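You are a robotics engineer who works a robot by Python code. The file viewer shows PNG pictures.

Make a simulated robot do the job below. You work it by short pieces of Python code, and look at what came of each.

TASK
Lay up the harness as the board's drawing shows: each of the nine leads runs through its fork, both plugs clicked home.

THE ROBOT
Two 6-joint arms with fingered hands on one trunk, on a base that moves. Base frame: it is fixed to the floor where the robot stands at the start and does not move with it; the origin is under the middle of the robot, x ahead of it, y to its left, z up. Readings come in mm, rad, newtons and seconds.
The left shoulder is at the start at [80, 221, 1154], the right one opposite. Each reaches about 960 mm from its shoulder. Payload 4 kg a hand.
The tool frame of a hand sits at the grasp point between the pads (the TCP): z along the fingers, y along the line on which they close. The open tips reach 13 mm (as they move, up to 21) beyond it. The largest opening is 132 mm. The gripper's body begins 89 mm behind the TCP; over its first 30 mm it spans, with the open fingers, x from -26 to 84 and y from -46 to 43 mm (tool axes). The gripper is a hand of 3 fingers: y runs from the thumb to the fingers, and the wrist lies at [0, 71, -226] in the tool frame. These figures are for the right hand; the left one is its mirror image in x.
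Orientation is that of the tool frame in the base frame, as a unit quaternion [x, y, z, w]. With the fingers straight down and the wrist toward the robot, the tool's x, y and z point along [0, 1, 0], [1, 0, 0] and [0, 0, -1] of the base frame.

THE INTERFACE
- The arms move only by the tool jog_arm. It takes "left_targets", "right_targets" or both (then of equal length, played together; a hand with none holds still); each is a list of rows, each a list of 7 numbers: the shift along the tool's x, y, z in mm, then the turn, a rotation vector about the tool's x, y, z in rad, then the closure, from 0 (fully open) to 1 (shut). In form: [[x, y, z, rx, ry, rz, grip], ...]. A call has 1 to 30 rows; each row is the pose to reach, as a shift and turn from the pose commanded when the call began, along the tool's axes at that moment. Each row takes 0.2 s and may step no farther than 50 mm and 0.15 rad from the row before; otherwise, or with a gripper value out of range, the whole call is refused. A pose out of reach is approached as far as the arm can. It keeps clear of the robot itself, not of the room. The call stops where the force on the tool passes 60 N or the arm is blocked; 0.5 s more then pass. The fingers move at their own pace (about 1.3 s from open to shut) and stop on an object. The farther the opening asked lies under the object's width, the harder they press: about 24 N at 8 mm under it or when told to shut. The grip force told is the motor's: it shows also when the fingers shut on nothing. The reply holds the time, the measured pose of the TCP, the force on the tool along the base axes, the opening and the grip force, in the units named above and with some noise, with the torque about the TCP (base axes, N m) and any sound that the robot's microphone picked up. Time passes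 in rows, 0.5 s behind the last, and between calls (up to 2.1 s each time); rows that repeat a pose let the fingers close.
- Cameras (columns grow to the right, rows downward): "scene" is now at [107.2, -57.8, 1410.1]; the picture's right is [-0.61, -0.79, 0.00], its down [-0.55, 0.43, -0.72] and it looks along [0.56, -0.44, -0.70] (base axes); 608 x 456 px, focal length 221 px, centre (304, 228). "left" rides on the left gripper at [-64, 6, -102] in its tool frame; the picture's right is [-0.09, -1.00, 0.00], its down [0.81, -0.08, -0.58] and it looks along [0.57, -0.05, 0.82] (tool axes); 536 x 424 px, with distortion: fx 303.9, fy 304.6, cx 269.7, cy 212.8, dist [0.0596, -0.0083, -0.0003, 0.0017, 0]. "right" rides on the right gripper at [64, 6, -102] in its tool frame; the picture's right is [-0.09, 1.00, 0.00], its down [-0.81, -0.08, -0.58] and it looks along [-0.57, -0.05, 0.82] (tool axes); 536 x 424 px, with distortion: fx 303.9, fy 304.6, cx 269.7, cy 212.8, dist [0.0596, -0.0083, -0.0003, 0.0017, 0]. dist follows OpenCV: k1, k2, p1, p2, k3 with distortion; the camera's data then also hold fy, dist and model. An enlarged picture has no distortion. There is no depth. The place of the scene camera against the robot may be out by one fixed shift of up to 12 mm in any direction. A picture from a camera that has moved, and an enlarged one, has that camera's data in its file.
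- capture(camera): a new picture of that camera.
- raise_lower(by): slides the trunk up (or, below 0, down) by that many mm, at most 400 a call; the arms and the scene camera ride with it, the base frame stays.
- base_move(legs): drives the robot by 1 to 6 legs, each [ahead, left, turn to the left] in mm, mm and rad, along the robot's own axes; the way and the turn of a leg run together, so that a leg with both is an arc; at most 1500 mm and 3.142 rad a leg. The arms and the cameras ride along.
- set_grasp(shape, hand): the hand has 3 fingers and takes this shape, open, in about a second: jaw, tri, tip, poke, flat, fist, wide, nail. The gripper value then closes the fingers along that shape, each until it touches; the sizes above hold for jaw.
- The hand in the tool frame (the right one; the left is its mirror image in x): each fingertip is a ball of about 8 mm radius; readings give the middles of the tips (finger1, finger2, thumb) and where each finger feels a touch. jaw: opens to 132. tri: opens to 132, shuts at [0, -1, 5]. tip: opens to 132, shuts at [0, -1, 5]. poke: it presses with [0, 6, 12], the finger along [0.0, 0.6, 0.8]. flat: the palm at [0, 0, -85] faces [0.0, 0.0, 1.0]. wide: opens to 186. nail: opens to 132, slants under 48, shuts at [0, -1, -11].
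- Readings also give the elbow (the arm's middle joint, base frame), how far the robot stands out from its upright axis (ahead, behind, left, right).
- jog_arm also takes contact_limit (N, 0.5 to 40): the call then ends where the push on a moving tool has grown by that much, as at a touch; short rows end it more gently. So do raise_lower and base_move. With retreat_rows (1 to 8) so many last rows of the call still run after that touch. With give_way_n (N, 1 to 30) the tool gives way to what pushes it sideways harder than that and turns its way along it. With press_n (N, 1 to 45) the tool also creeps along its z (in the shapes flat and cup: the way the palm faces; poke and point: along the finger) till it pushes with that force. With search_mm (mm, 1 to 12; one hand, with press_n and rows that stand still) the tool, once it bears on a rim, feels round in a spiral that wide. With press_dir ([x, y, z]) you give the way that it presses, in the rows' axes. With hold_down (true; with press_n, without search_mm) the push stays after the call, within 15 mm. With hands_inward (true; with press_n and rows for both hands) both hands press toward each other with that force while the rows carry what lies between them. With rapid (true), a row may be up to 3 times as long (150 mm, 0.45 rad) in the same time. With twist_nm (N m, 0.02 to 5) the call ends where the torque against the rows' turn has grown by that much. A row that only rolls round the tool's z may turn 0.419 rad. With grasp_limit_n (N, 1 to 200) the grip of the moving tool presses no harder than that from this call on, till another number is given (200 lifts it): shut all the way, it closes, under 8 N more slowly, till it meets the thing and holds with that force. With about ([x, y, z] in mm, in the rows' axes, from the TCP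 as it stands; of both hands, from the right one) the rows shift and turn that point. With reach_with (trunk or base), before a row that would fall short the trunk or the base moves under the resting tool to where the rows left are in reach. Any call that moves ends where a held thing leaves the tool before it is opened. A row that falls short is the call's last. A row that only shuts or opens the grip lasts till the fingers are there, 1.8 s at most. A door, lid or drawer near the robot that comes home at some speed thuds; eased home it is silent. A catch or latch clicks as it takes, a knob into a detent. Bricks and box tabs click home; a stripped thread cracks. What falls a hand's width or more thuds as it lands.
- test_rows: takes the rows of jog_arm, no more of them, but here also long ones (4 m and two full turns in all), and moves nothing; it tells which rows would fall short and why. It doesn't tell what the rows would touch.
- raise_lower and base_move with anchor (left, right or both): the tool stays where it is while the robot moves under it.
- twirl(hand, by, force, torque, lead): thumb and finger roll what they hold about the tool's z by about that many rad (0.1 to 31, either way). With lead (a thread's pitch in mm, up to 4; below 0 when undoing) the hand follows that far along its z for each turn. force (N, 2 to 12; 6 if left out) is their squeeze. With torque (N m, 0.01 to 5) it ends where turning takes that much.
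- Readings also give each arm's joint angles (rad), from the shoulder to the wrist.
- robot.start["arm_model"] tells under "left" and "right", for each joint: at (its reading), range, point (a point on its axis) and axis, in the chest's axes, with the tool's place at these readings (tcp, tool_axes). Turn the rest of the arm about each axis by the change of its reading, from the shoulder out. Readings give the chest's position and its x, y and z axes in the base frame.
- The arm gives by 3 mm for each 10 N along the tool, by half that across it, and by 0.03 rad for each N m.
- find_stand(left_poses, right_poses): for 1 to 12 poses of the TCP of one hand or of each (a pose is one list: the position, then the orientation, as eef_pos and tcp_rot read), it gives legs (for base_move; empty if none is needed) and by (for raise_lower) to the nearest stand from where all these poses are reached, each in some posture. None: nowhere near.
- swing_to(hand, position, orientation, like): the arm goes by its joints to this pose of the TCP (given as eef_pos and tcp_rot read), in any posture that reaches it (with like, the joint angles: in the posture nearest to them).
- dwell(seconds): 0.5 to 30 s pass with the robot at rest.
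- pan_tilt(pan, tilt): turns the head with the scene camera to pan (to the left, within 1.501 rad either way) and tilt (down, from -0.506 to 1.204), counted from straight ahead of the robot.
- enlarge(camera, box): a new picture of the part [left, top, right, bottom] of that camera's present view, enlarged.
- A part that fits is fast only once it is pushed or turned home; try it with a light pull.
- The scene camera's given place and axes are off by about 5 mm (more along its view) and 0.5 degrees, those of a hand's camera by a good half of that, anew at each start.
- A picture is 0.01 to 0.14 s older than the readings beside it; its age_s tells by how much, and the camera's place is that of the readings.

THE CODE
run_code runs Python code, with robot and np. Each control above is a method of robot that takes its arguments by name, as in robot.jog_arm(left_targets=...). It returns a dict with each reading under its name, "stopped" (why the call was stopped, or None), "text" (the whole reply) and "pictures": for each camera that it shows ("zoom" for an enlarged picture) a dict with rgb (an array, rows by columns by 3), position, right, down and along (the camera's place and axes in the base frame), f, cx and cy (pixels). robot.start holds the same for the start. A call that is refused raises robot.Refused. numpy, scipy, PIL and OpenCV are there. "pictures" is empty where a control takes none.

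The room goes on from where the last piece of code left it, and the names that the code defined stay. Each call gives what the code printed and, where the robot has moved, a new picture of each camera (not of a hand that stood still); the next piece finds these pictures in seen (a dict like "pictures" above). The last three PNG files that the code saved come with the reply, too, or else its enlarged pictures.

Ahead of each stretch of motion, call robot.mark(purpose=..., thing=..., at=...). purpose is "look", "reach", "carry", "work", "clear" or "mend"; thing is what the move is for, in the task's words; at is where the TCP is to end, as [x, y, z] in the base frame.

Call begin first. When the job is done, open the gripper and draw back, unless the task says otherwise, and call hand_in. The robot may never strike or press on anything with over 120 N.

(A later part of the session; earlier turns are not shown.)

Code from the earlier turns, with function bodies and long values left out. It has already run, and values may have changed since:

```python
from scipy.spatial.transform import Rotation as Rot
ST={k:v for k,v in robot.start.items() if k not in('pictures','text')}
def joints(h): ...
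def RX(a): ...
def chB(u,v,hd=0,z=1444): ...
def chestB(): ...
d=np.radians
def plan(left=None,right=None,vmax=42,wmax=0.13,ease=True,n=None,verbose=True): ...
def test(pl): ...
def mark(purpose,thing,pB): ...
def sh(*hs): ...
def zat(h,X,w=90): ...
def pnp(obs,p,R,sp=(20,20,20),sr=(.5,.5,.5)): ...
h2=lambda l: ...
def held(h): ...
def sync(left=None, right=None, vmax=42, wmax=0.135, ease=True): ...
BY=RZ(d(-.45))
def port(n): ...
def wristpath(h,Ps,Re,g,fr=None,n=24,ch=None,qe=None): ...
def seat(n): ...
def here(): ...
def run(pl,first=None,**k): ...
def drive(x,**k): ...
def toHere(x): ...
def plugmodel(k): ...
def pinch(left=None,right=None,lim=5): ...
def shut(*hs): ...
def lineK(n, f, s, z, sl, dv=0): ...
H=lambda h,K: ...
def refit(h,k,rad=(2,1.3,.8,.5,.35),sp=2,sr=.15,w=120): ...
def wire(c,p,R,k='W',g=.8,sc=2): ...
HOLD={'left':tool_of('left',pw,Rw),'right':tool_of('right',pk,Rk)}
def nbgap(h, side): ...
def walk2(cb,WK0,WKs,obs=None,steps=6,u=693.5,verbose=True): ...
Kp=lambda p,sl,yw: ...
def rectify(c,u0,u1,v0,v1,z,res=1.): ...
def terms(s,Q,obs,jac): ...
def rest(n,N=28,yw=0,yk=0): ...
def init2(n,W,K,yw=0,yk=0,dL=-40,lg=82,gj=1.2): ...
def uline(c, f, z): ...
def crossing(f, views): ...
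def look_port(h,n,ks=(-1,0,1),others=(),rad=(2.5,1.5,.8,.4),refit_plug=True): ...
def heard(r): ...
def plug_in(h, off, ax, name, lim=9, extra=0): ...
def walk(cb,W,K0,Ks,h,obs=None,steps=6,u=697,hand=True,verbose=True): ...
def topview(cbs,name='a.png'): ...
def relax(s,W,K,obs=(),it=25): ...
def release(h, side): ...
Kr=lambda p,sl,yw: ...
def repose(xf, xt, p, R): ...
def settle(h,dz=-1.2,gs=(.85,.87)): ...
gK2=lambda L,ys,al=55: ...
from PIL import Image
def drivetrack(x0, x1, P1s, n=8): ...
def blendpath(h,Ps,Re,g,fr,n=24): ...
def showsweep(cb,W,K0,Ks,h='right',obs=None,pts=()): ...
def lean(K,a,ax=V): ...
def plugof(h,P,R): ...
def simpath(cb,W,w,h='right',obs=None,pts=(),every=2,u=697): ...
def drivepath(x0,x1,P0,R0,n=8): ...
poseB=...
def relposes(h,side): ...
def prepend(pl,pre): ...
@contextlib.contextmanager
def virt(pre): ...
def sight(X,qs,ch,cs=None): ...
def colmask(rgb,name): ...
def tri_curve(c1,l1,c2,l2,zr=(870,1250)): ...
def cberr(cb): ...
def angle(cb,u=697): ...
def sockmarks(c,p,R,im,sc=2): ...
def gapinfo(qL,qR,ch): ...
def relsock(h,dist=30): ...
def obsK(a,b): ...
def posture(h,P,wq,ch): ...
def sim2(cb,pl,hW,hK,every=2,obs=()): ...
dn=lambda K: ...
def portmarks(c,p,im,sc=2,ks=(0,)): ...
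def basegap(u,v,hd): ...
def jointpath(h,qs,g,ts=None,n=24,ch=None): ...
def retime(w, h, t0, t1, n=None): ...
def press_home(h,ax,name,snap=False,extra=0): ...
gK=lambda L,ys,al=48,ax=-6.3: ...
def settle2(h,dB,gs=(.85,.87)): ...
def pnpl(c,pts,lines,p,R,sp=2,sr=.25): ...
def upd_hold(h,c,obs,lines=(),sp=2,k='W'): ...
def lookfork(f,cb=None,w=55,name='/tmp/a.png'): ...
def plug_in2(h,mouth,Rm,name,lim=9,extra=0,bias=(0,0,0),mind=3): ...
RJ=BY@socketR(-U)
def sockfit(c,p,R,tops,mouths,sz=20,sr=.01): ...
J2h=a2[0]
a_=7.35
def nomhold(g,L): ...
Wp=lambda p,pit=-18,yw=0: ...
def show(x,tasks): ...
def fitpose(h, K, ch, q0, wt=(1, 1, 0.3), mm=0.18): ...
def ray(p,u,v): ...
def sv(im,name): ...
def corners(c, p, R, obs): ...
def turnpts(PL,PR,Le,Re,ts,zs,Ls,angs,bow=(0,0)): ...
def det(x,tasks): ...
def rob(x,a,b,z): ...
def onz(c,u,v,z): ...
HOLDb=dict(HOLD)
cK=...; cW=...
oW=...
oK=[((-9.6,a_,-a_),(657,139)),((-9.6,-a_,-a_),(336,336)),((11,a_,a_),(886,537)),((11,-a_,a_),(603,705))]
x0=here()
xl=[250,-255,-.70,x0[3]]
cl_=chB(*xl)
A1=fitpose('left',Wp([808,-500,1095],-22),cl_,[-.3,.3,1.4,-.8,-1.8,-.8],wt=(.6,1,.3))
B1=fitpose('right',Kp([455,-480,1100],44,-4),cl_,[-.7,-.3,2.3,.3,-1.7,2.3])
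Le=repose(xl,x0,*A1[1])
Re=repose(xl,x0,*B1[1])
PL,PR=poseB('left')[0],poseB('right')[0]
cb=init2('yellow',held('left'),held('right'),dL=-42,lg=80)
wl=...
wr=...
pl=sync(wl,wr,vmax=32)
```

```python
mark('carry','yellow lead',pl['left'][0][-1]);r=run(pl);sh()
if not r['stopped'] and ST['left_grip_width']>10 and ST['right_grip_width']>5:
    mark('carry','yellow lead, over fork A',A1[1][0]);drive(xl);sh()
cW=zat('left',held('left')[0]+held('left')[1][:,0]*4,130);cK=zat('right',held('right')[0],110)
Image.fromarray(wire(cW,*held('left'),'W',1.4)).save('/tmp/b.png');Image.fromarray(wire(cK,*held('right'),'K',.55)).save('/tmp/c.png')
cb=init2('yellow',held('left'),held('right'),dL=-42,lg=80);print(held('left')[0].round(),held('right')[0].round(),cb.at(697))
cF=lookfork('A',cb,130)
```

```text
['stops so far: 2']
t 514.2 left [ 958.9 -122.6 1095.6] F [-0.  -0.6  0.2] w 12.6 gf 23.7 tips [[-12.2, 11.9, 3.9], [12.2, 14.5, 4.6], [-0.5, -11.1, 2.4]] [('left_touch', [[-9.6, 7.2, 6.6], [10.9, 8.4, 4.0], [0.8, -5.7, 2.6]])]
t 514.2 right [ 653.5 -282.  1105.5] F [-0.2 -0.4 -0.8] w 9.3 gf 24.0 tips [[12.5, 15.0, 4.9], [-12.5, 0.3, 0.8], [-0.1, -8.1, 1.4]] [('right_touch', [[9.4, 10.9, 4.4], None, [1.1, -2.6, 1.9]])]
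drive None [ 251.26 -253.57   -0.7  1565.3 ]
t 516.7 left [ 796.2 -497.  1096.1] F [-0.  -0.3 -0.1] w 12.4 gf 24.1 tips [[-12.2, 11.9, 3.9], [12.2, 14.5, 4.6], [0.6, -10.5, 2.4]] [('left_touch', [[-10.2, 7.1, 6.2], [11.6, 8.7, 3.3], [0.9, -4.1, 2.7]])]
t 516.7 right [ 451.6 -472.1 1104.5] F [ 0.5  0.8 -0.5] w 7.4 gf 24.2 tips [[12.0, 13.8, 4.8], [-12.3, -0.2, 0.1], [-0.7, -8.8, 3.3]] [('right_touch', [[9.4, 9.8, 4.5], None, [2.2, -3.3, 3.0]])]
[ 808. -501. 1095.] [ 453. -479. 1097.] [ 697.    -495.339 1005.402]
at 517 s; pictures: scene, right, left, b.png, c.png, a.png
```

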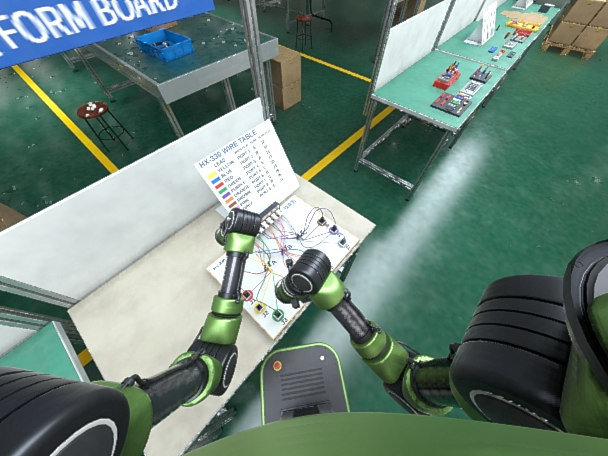

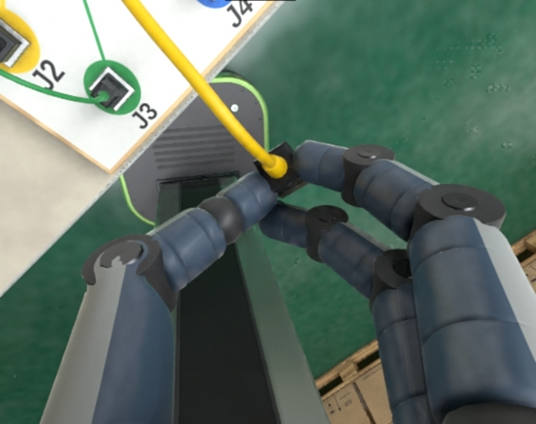

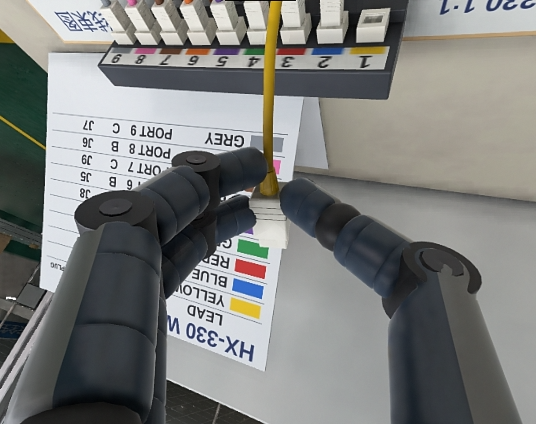

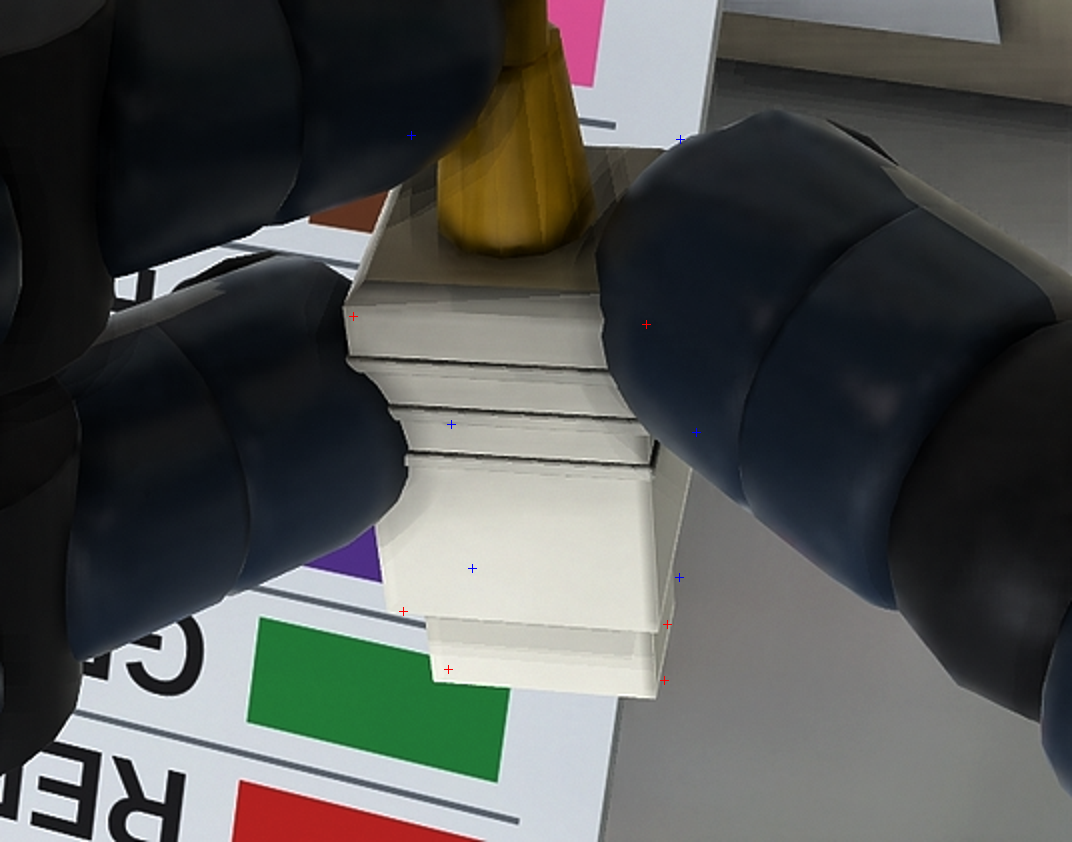

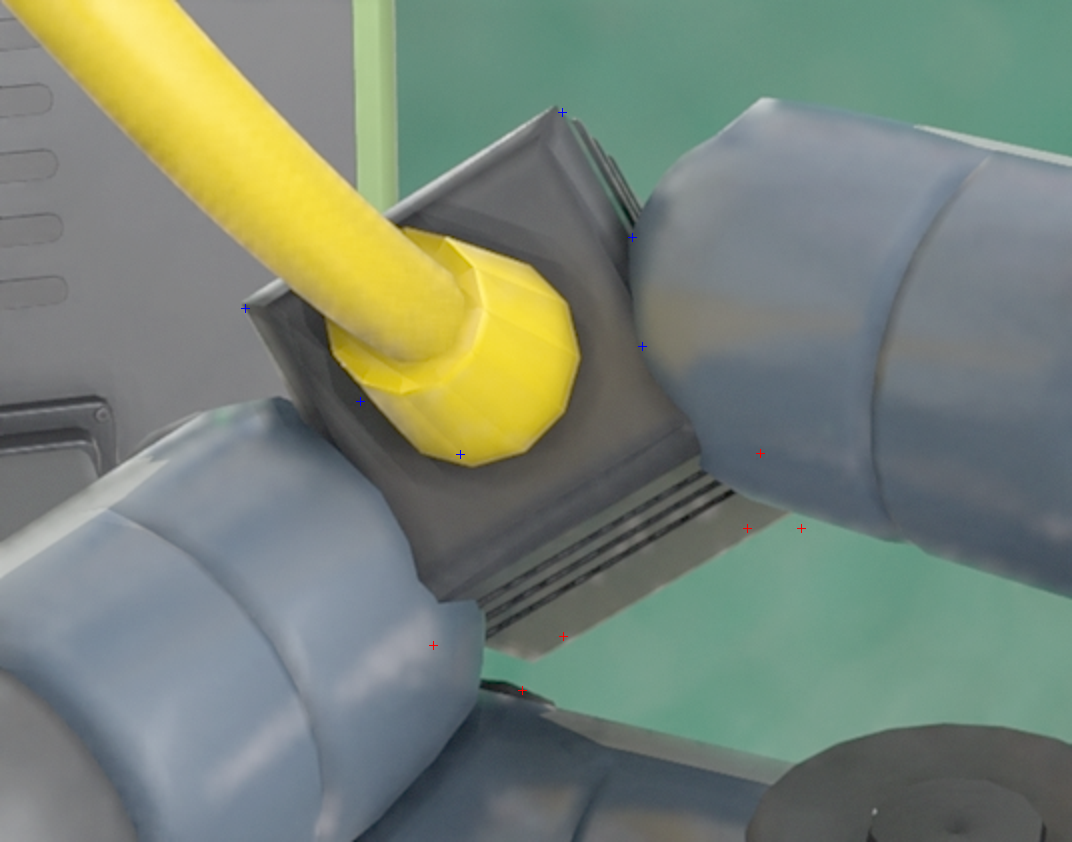

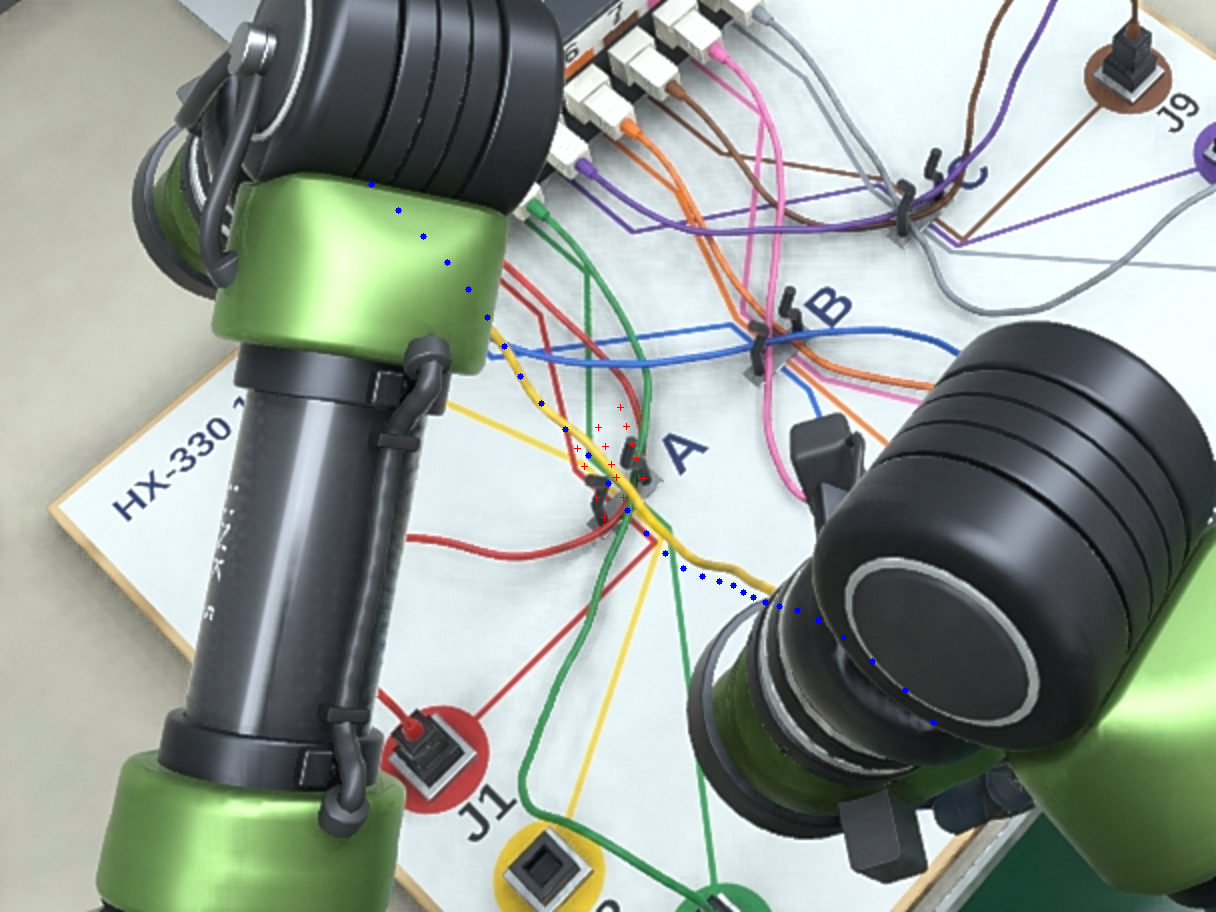

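```python
oW=[((-9.6,-7.3,7.8),(343,306)),((11,-7.3,7.8),(388,610)),((11,7.3,7.8),(659,632)),((19.3,-6.3,4.2),(434,680)),((19.3,6.3,4.2),(656,698)),((-11,-6.1,6.6),(364,281))]
im=upd_hold('left',cW,oW,lines=[((11,7.3,-7.8),(11,7.3,7.8),[(689,480)])],sp=2,k='W')
oK=[((-9.6,a_,-a_),(556,104)),((-9.6,-a_,-a_),(243,304)),((11,-a_,a_),(534,661))]
im=upd_hold('right',cK,oK,lines=[((-9.6,-a_,a_),(-9.6,a_,a_),[(462,600),(700,454)]),((-9.6,-a_,-a_),(-9.6,-a_,a_),[(293,400)]),((11,-a_,a_),(11,a_,a_),[(790,514)]),((-9.6,-a_,a_),(11,-a_,a_),[(488,648)])],sp=2,k='K')
W0,K0=held('left'),held('right');cb=init2('yellow',W0,K0,dL=-42,lg=80);print(cb.at(697))
ch=chestB();qL,qR=joints('left'),joints('right')
A2=fitpose('left',Wp([806,-513,1025],-24),ch,qL,wt=(.6,1,.3));B2=fitpose('right',Kp([460,-488,1050],47,-4),ch,qR)
A3=fitpose('left',Wp([808,-513,960],-20),ch,qL,wt=(.6,1,.3));B3=fitpose('right',Kp([462,-488,998],48,-4),ch,qR)
print([gapinfo(a[0],b[0],ch) for a,b in((A2,B2),(A3,B3))])
cb2,tr=walk2(cb,(W0,K0),[(A2[2],B2[2]),(A3[2],B3[2])],(),u=697);print(cb2.X.round()[::2].tolist())
cF=lookfork('A',cb,70)
```

```text
rms 0.18
left [-0.2 -0.2  0.7] [ 1.9 -1.8  0. ]
left tips [[-23.4, -7.7, 3.2], [0.1, -14.3, 5.3], [-7.0, 12.2, 1.9]] touch [[-20.5, -3.9, 0.3], [0.5, -8.4, 5.5], [-7.8, 5.9, 2.8]]
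rms 0.06
right [-0.1  0.5 -0.5] [ 0.5 -0.7  3.9]
right tips [[-4.9, 11.8, 2.4], [2.9, -12.0, 15.8], [-3.3, -14.1, 2.5]] touch [[-4.5, 7.1, 2.6], None, [-4.1, -7.9, 3.0]]
[ 697.    -494.14  1003.991]
left [-0.35  0.18  1.58 -0.75 -1.83 -0.72] m 0.18 [ 806. -513. 1025.] nose [ 0.91 -0.    0.41] top [-0.41  0.05  0.91]
right [-0.53 -0.24  2.21  0.55 -1.74  2.09] m 0.27 [ 460. -488. 1050.] nose [-0.68  0.05 -0.73] top [-0.73  0.05  0.68]
left [-0.33  0.24  1.34 -0.69 -1.75 -0.65] m 0.25 [ 808. -513.  960.] nose [ 0.94 -0.    0.34] top [-0.34  0.    0.94]
right [-0.53 -0.28  2.09  0.54 -1.58  2.  ] m 0.42 [ 462. -488.  998.] nose [-0.67  0.05 -0.74] top [-0.74  0.05  0.67]
[(66, 2, 5), (71, 1, 4)]
[ 806. -513. 1025.] [ 460. -488. 1050.] [(-496, 993), (-498, 983), (-500, 972), (-503, 961), (-505, 951), (-507, 940)] T 251
[ 808. -513.  960.] [ 462. -488.  998.] [(-507, 931), (-507, 921), (-507, 911), (-507, 902), (-507, 892), (-507, 883)] T 251
[[788.0, -513.0, 953.0], [763.0, -515.0, 938.0], [741.0, -515.0, 918.0], [720.0, -511.0, 898.0], [696.0, -507.0, 882.0], [668.0, -506.0, 873.0], [639.0, -500.0, 875.0], [613.0, -495.0, 888.0], [592.0, -494.0, 908.0], [576.0, -495.0, 933.0], [562.0, -491.0, 959.0], [548.0, -490.0, 985.0], [530.0, -490.0, 1008.0], [504.0, -489.0, 1021.0], [476.0, -489.0, 1013.0]]
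at 517 s; pictures: a.png
```

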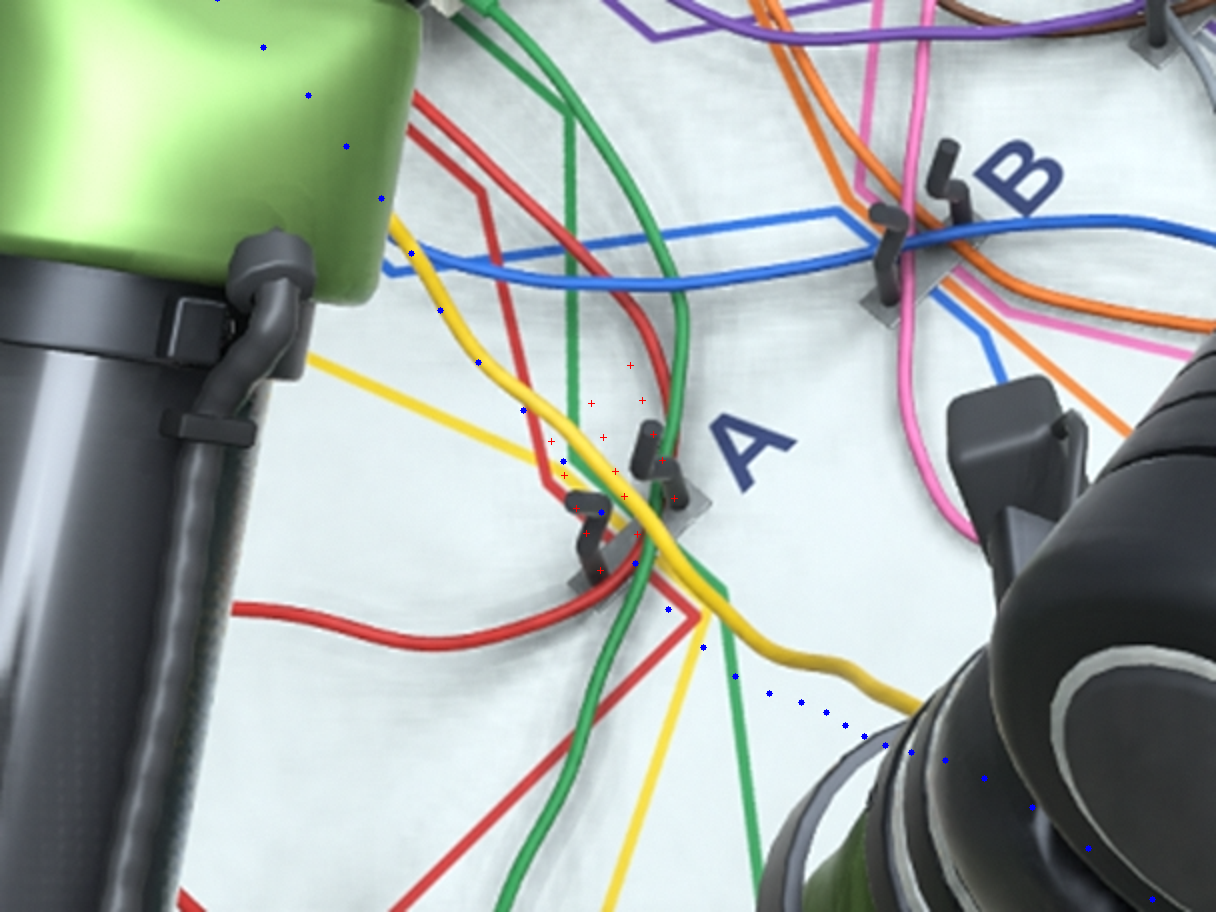

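```python
pl=plan(left=[(*A2[1],1)],right=[(*B2[1],1)],vmax=22)
mark('carry','yellow lead, into fork A',A2[1][0]);r=run(pl);sh()
cb=walk2(cb,(W0,K0),[(held('left'),held('right'))],(),u=697)[0];W0,K0=held('left'),held('right')
c=lookfork('A',cb,45)
cW=zat('left',held('left')[0]+held('left')[1][:,0]*4,130);Image.fromarray(wire(cW,*held('left'),'W',1.4)).save('/tmp/b.png')
```

```text
left rows 5 ikerr 0.000 marg 0.18 dq 0.08 low 189 qend [-0.35  0.18  1.58 -0.75 -1.83 -0.72]
right rows 5 ikerr 0.000 marg 0.21 dq 0.06 low 255 qend [-0.53 -0.24  2.21  0.55 -1.74  2.09]
armgap 66
['stops so far: 2']
t 518.4 left [ 794.9 -510.2 1026.5] F [0.6 1.3 0.7] w 12.4 gf 23.7 tips [[-12.2, 11.9, 3.9], [12.2, 14.5, 4.6], [0.6, -10.5, 2.4]] [('left_touch', [[-8.9, 7.0, 4.9], [11.1, 8.9, 3.8], [0.6, -4.9, 3.9]])]
t 518.4 right [ 459.1 -482.4 1059.7] F [0.3 0.3 1. ] w 7.4 gf 24.0 tips [[12.0, 13.8, 4.8], [-12.3, -0.2, 0.1], [-0.7, -8.8, 3.3]] [('right_touch', [[9.2, 9.9, 4.4], None, [2.7, -3.2, 2.3]])]
[ 806. -513. 1025.] [ 461. -489. 1051.] [(-496, 993), (-499, 983), (-501, 972), (-503, 961), (-505, 951), (-507, 940)] T 251
at 519 s; pictures: scene, right, left, a.png, b.png
```

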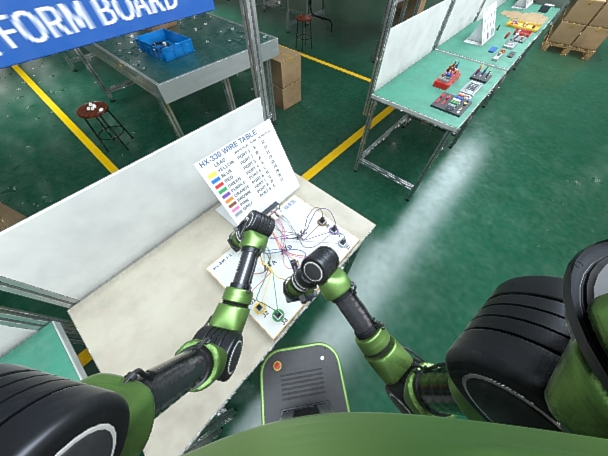

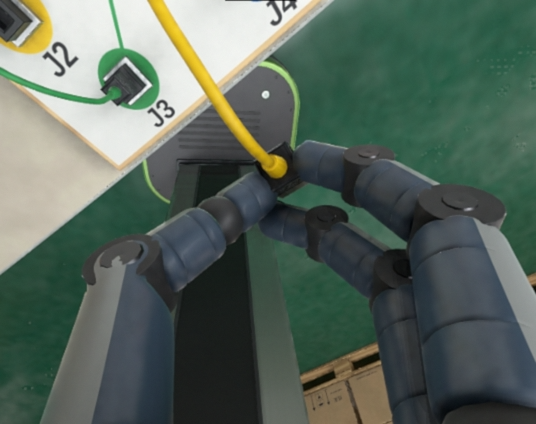

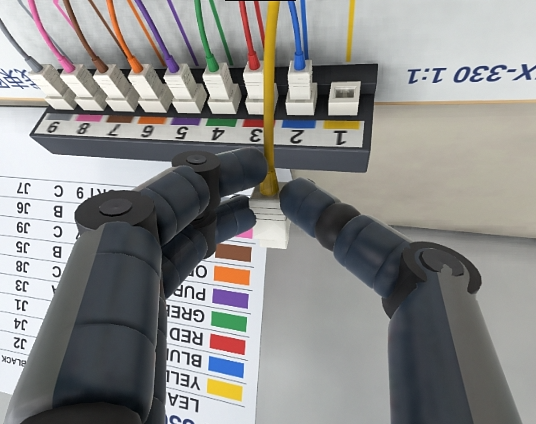

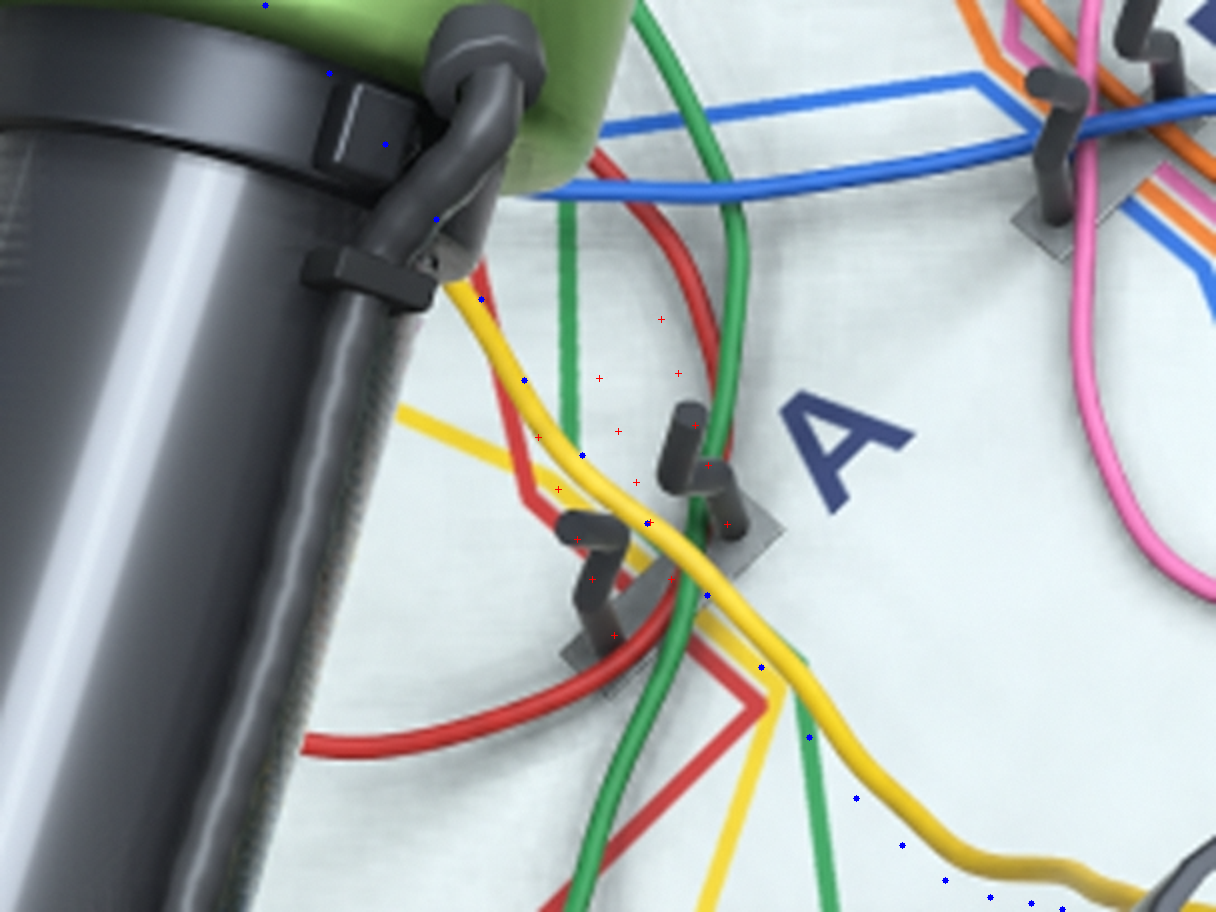

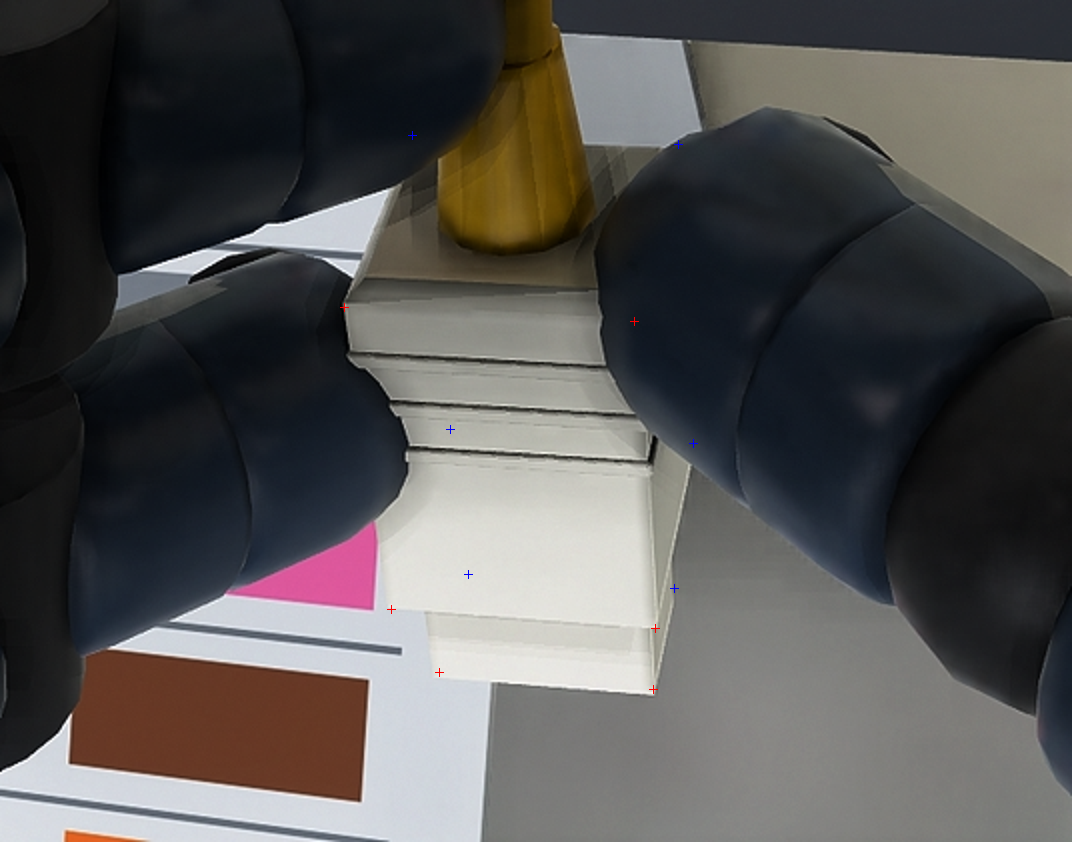

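```python
qL,qR=joints('left'),joints('right')
A25=fitpose('left',Wp([806.5,-520,1012],-23),ch,qL,wt=(.6,1,.3));B25=fitpose('right',Kp([460.5,-495,1040],47,-4),ch,qR)
A3=fitpose('left',Wp([808,-520.5,958],-20),ch,qL,wt=(.6,1,.3));B3=fitpose('right',Kp([462,-495,998],48,-4),ch,qR)
walk2(cb,(W0,K0),[(A25[2],B25[2]),(A3[2],B3[2])],(),u=697)
pl=plan(left=[(*A25[1],1),(*A3[1],1)],right=[(*B25[1],1),(*B3[1],1)],vmax=13)
mark('carry','yellow lead, into fork A',A3[1][0]);r=run(pl);sh()
cb=walk2(cb,(W0,K0),[(held('left'),held('right'))],(),u=697)[0];W0,K0=held('left'),held('right')
c=lookfork('A',cb,40)
```

```text
left [-0.36  0.21  1.5  -0.74 -1.83 -0.7 ] m 0.18 [ 807. -520. 1012.] nose [ 0.92 -0.    0.39] top [-0.39  0.03  0.92]
right [-0.5  -0.25  2.19  0.55 -1.72  2.06] m 0.29 [ 461. -495. 1040.] nose [-0.68  0.05 -0.73] top [-0.73  0.05  0.68]
left [-0.34  0.26  1.3  -0.69 -1.75 -0.63] m 0.26 [ 808. -520.  958.] nose [ 0.94 -0.    0.34] top [-0.34  0.    0.94]
right [-0.5  -0.28  2.09  0.55 -1.6   1.98] m 0.41 [ 462. -495.  998.] nose [-0.67  0.05 -0.74] top [-0.74  0.05  0.67]
[ 807. -520. 1012.] [ 461. -495. 1040.] [(-508, 938), (-510, 936), (-511, 935), (-512, 933), (-513, 931), (-514, 929)] T 251
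[ 808. -520.  958.] [ 462. -495.  998.] [(-514, 921), (-514, 913), (-514, 905), (-515, 897), (-515, 889), (-515, 882)] T 252
left rows 7 ikerr 0.000 marg 0.18 dq 0.06 low 132 qend [-0.34  0.25  1.31 -0.69 -1.75 -0.64]
right rows 7 ikerr 0.000 marg 0.28 dq 0.03 low 203 qend [-0.5  -0.28  2.09  0.55 -1.59  1.98]
armgap 66
['stops so far: 2']
t 520.5 left [ 798.5 -517.8  960.3] F [ 0.1 -0.1  0.3] w 12.3 gf 24.5 tips [[-12.2, 11.9, 3.9], [12.2, 14.5, 4.6], [0.6, -10.5, 2.4]] [('left_touch', [[-9.9, 7.3, 6.1], [10.7, 9.1, 4.5], [0.9, -5.0, 2.6]])]
t 520.5 right [ 458.7 -487.5 1007.3] F [ 0.1 -0.5 -0.5] w 7.4 gf 24.4 tips [[12.0, 13.8, 4.8], [-12.3, -0.2, 0.1], [-0.7, -8.8, 3.3]] [('right_touch', [[9.0, 10.0, 3.9], None, [2.1, -4.5, 2.9]])]
[ 810. -520.  958.] [ 461. -494.  999.] [(-508, 931), (-510, 921), (-511, 911), (-512, 902), (-513, 892), (-515, 882)] T 252
at 521 s; pictures: scene, right, left, a.png
```

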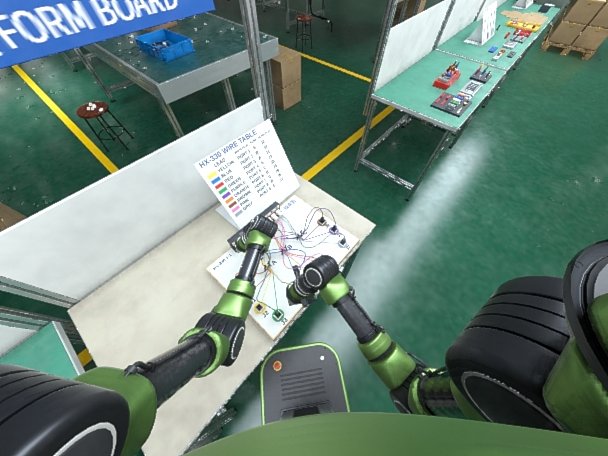

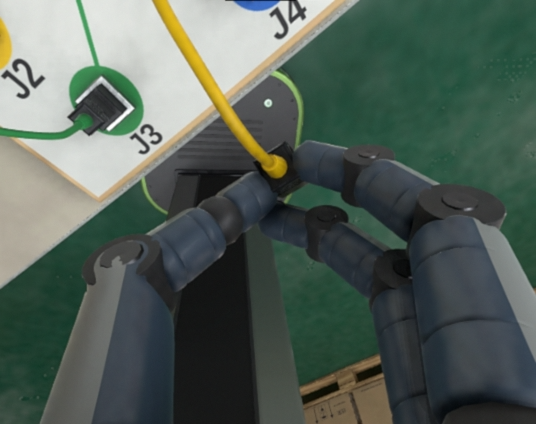

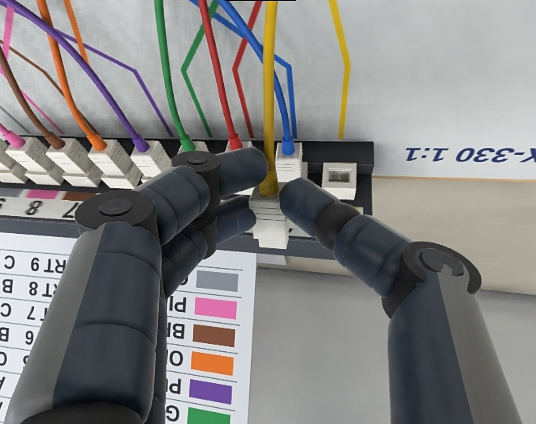

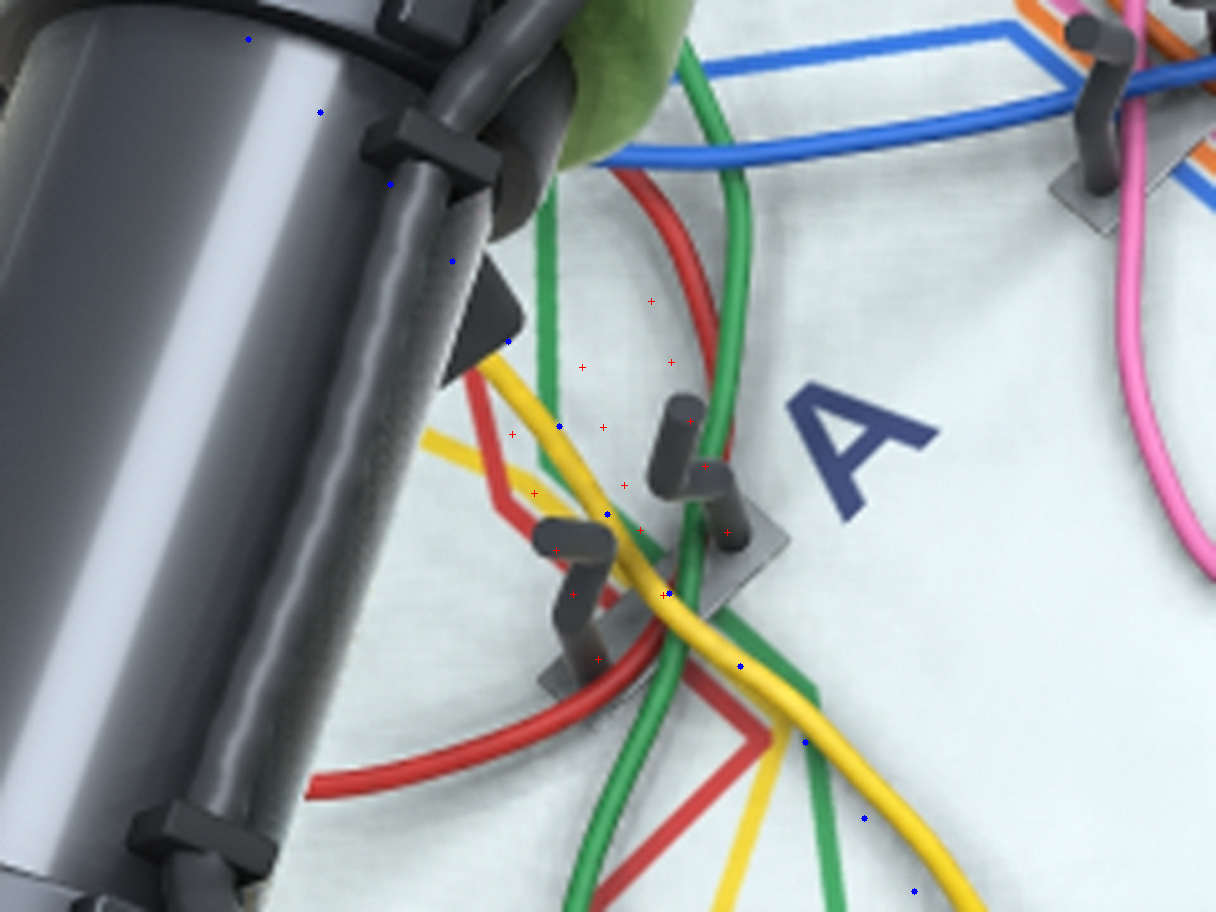

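```python
print(nbgap('left',-1));qL,qR=joints('left'),joints('right')
p1=port(1)+[-1.4,.8,-.4];Wpre=(p1-BY[:,0]*11+BY@np.array([-19,1.,1.5]),BY)
An=fitpose('left',Wp([817,-495,923],-8),ch,qL,wt=(1,1,1));A4=fitpose('left',Wpre,ch,qL,wt=(5,5,5));B4=fitpose('right',Kp([484,-478,996],54,-8),ch,qR)
pl=plan(left=[(*An[1],1),(*A4[1],1)],right=[(*B4[1],1)],vmax=20)
mark('carry','yellow lead, white plug to port 1',A4[1][0]);r=run(pl);sh()
p,R=held('left');cW=zat('left',p+R[:,0]*14,150)
Image.fromarray(portmarks(cW,p1,wire(cW,p,R,'W',1.4))).save('/tmp/b.png');c=lookfork('A',None,50)
```

```text
[10.2, -1.6, 28.5]
left [-0.21  0.29  1.2  -0.54 -1.72 -0.78] m 0.29 [ 817. -495.  923.] nose [ 0.99 -0.    0.14] top [-0.14  0.    0.99]
left [-0.14  0.38  1.03 -0.46 -1.67 -0.86] m 0.33 [ 827. -489.  900.] nose [ 1.   -0.01  0.  ] top [-0.  0.  1.]
right [-0.58 -0.3   2.09  0.52 -1.41  2.04] m 0.48 [ 484. -478.  996.] nose [-0.58  0.08 -0.81] top [-0.8   0.11  0.59]
left rows 5 ikerr 0.000 marg 0.26 dq 0.09 low 101 qend [-0.14  0.38  1.04 -0.46 -1.68 -0.87]
right rows 5 ikerr 0.000 marg 0.44 dq 0.05 low 200 qend [-0.58 -0.3   2.09  0.52 -1.41  2.04]
armgap 75
['stops so far: 2']
t 522.1 left [ 815.3 -486.1  906.8] F [-0.  -0.6 -0.4] w 12.3 gf 24.4 tips [[-12.2, 11.9, 3.9], [12.2, 14.5, 4.6], [0.6, -10.5, 2.4]] [('left_touch', [[-10.1, 7.0, 6.0], [11.4, 8.9, 4.2], [1.2, -4.7, 2.7]])]
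t 522.1 right [ 481.8 -471.5 1002.2] F [ 0.6 -0.3  0.2] w 7.4 gf 23.9 tips [[12.0, 13.8, 4.8], [-11.0, -1.9, 0.1], [-0.7, -8.8, 3.3]] [('right_touch', [[9.3, 10.2, 4.0], None, [3.0, -4.3, 3.5]])]
at 522 s; pictures: scene, right, left, b.png, a.png
```

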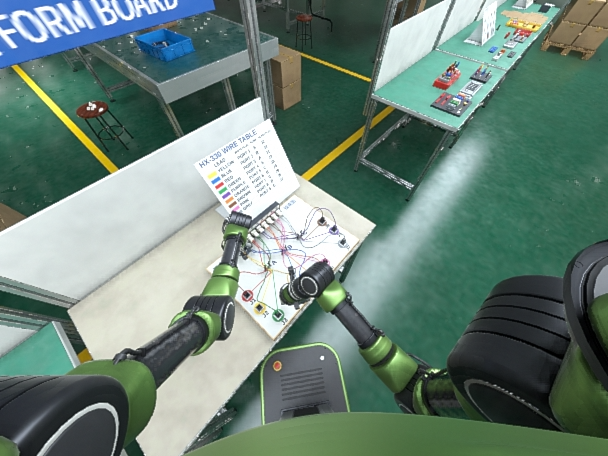

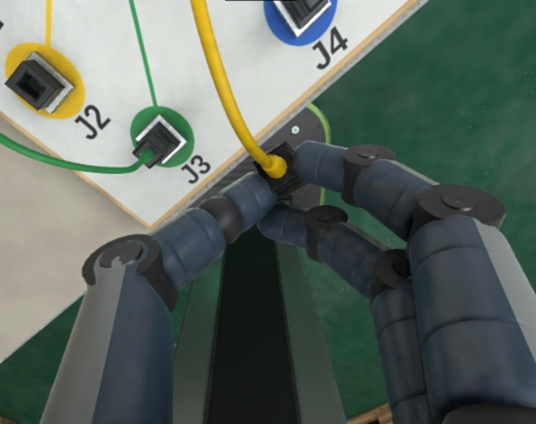

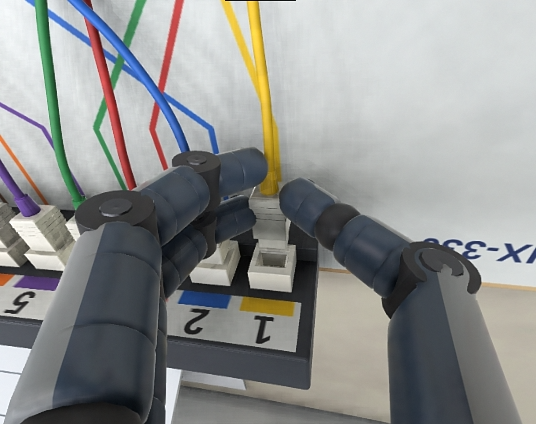

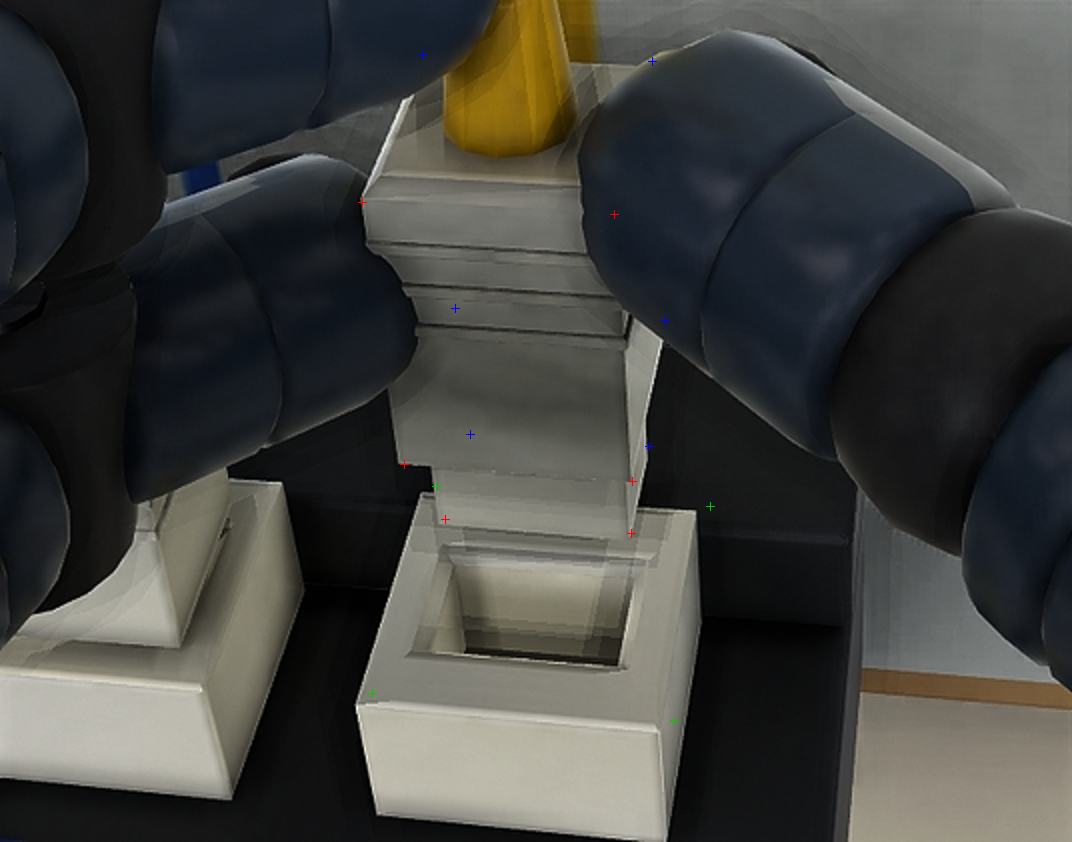

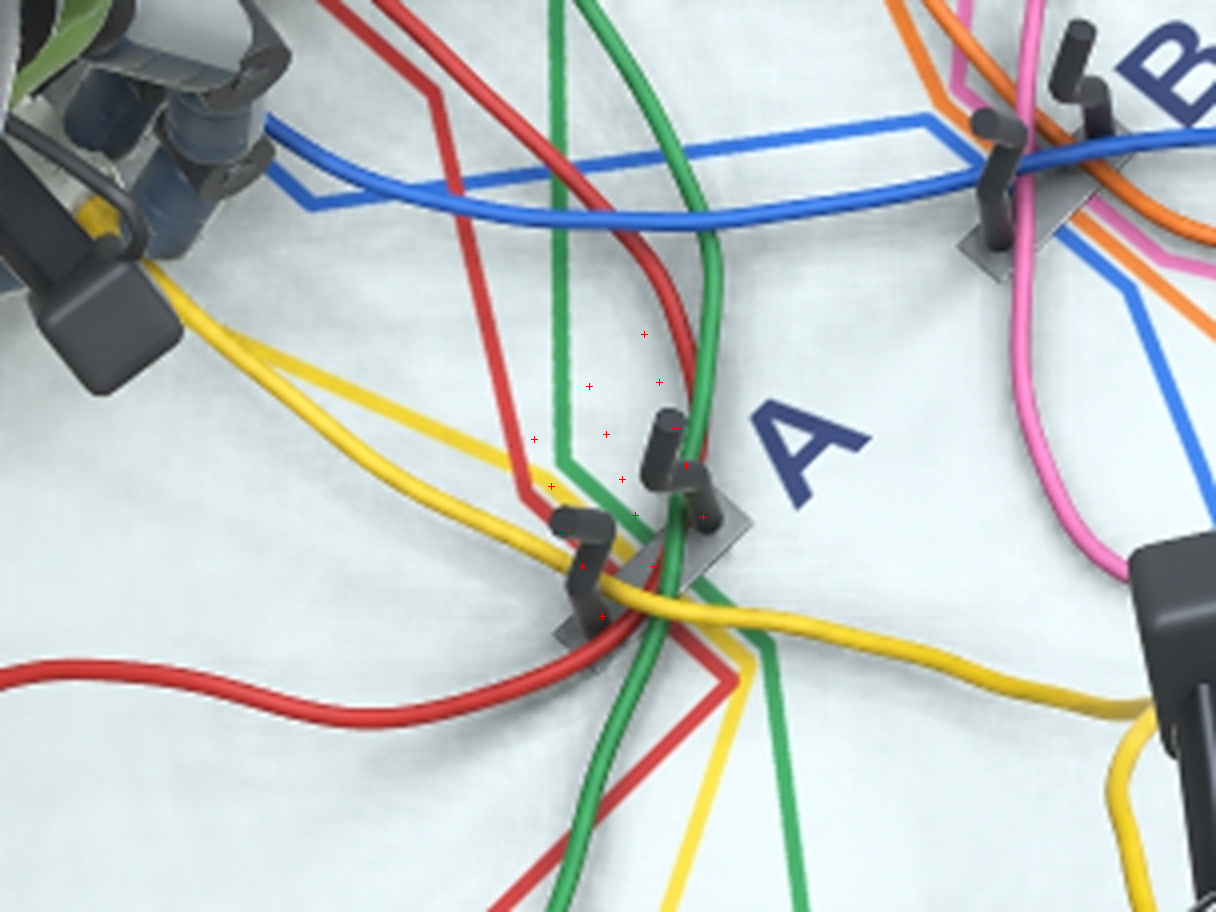

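```python
oW=[((11,-7.3,7.8),(399,463)),((11,7.3,7.8),(630,481)),((19.3,-6.3,4.2),(438,524)),((19.3,6.3,4.2),(631,540)),((-9.6,-7.3,7.8),(361,200)),((-11,-6.1,6.6),(379,175)),((19.3,6.3,-4.2),(648,458))]
im=upd_hold('left',cW,oW,lines=[((11,7.3,-7.8),(11,7.3,7.8),[(662,345)])],sp=1.5,k='W')
oP=[((0,-10.5,10.3),(356,703)),((0,10.5,10.3),(660,728)),((0,-10.5,-10.3),(421,493)),((0,10.5,-10.3),(696,511)),((12.2,-10.5,10.3),(377,813)),((12.2,10.5,-10.3),(701,620))]
pp,Rp3=pnp([(cW,h2(oP))],p1,BY,(3,3,3),(.01,.01,.01));print((pp-p1).round(1),np.degrees(Rot.from_matrix(Rp3@BY.T).as_rotvec()).round(1))
p,R=held('left');print('plug in port frame',(BY.T@(p+20.1*R[:,0]-pp)).round(1),np.degrees(Rot.from_matrix(BY.T@R).as_rotvec()).round(1),nbgap('left',-1))
hl=HOLD['left']
for a in(-2.5,2.5):
    HOLD['left']=(hl[0],hl[1]@RX(d(-a)));print(a,nbgap('left',-1))
HOLD['left']=hl
```

```text
rms 0.17
left [ 0.6 -0.2 -0.4] [ 0.7 -1.3  0.2]
left tips [[-23.9, -7.4, 4.2], [-0.4, -14.0, 5.9], [-7.5, 12.5, 2.3]] touch [[-20.9, -3.4, 1.4], [-0.2, -8.4, 5.1], [-7.9, 6.7, 3.2]]
pnp rms mm 0.08
[-0.3 -0.9  1.1] [-0.2  0.3  0.2]
plug in port frame [-11.3   2.    0.6] [ 0.8 -1.1  0.3] [10.9, -1.0, 28.8]
-2.5 [11.3, -0.2, 28.8]
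2.5 [10.5, -1.8, 28.6]
at 522 s; pictures: none, as the robot has not moved
```

```python
ok=plug_in2('left',pp,BY@RX(d(-2.5)),'yellow lead, white plug into port 1',mind=2.5);print(ok)
p,R=held('left');cW=zat('left',p+R[:,0]*8,150)
Image.fromarray(portmarks(cW,pp,wire(cW,p,R,'W',1.4))).save('/tmp/b.png')
cK=zat('right',held('right')[0],110);Image.fromarray(wire(cK,*held('right'),'K',.55)).save('/tmp/c.png')
cs=zat('scene',np.array([600,-430,920.]),110);Image.fromarray(cs['rgb']).resize((1216,912),Image.BICUBIC).save('/tmp/a.png')
```

```text
gap 11.3 side [0.  2.  0.6]
['stops so far: 2', "stopped in row 7 (left hand): the force on the tool changed by as much as was asked; the commanded pose now lies on the row's line, as far along as the tool got"]
t 524.2 left [ 829.8 -487.2  906.3] F [-2.4 -0.4  0.3] w 11.8 gf 24.1 tips [[-11.7, 11.2, 4.9], [12.2, 14.5, 4.6], [0.6, -10.5, 2.4]] [('left_touch', [[-10.1, 6.4, 6.1], [11.3, 8.9, 4.1], [1.4, -4.0, 2.9]])]
depth 3.1 side [ 0.   0.3 -0.4]
['heard: snap', 'stops so far: 2']
t 525.6 left [ 835.4 -488.   906.1] F [-14.    0.4   1.9] w 11.8 gf 23.5 tips [[-11.7, 11.2, 4.9], [12.2, 14.5, 4.6], [0.6, -10.5, 2.4]] [('left_touch', [[-10.8, 7.0, 5.9], [11.5, 9.2, 4.3], [1.7, -3.6, 2.5]])]
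went 5.6
['stops so far: 2']
t 526.6 left [ 834.9 -486.2  905.9] F [ 5.1  1.  -0.5] w 11.8 gf 24.0 tips [[-11.7, 11.2, 4.9], [12.2, 14.5, 4.6], [0.6, -10.5, 2.4]] [('left_touch', [[-9.1, 7.7, 6.4], [11.2, 8.7, 4.4], [0.8, -3.4, 3.1]])]
pull 5.1 N, moved -0.6
True
at 527 s; pictures: scene, left, b.png, c.png, a.png
```

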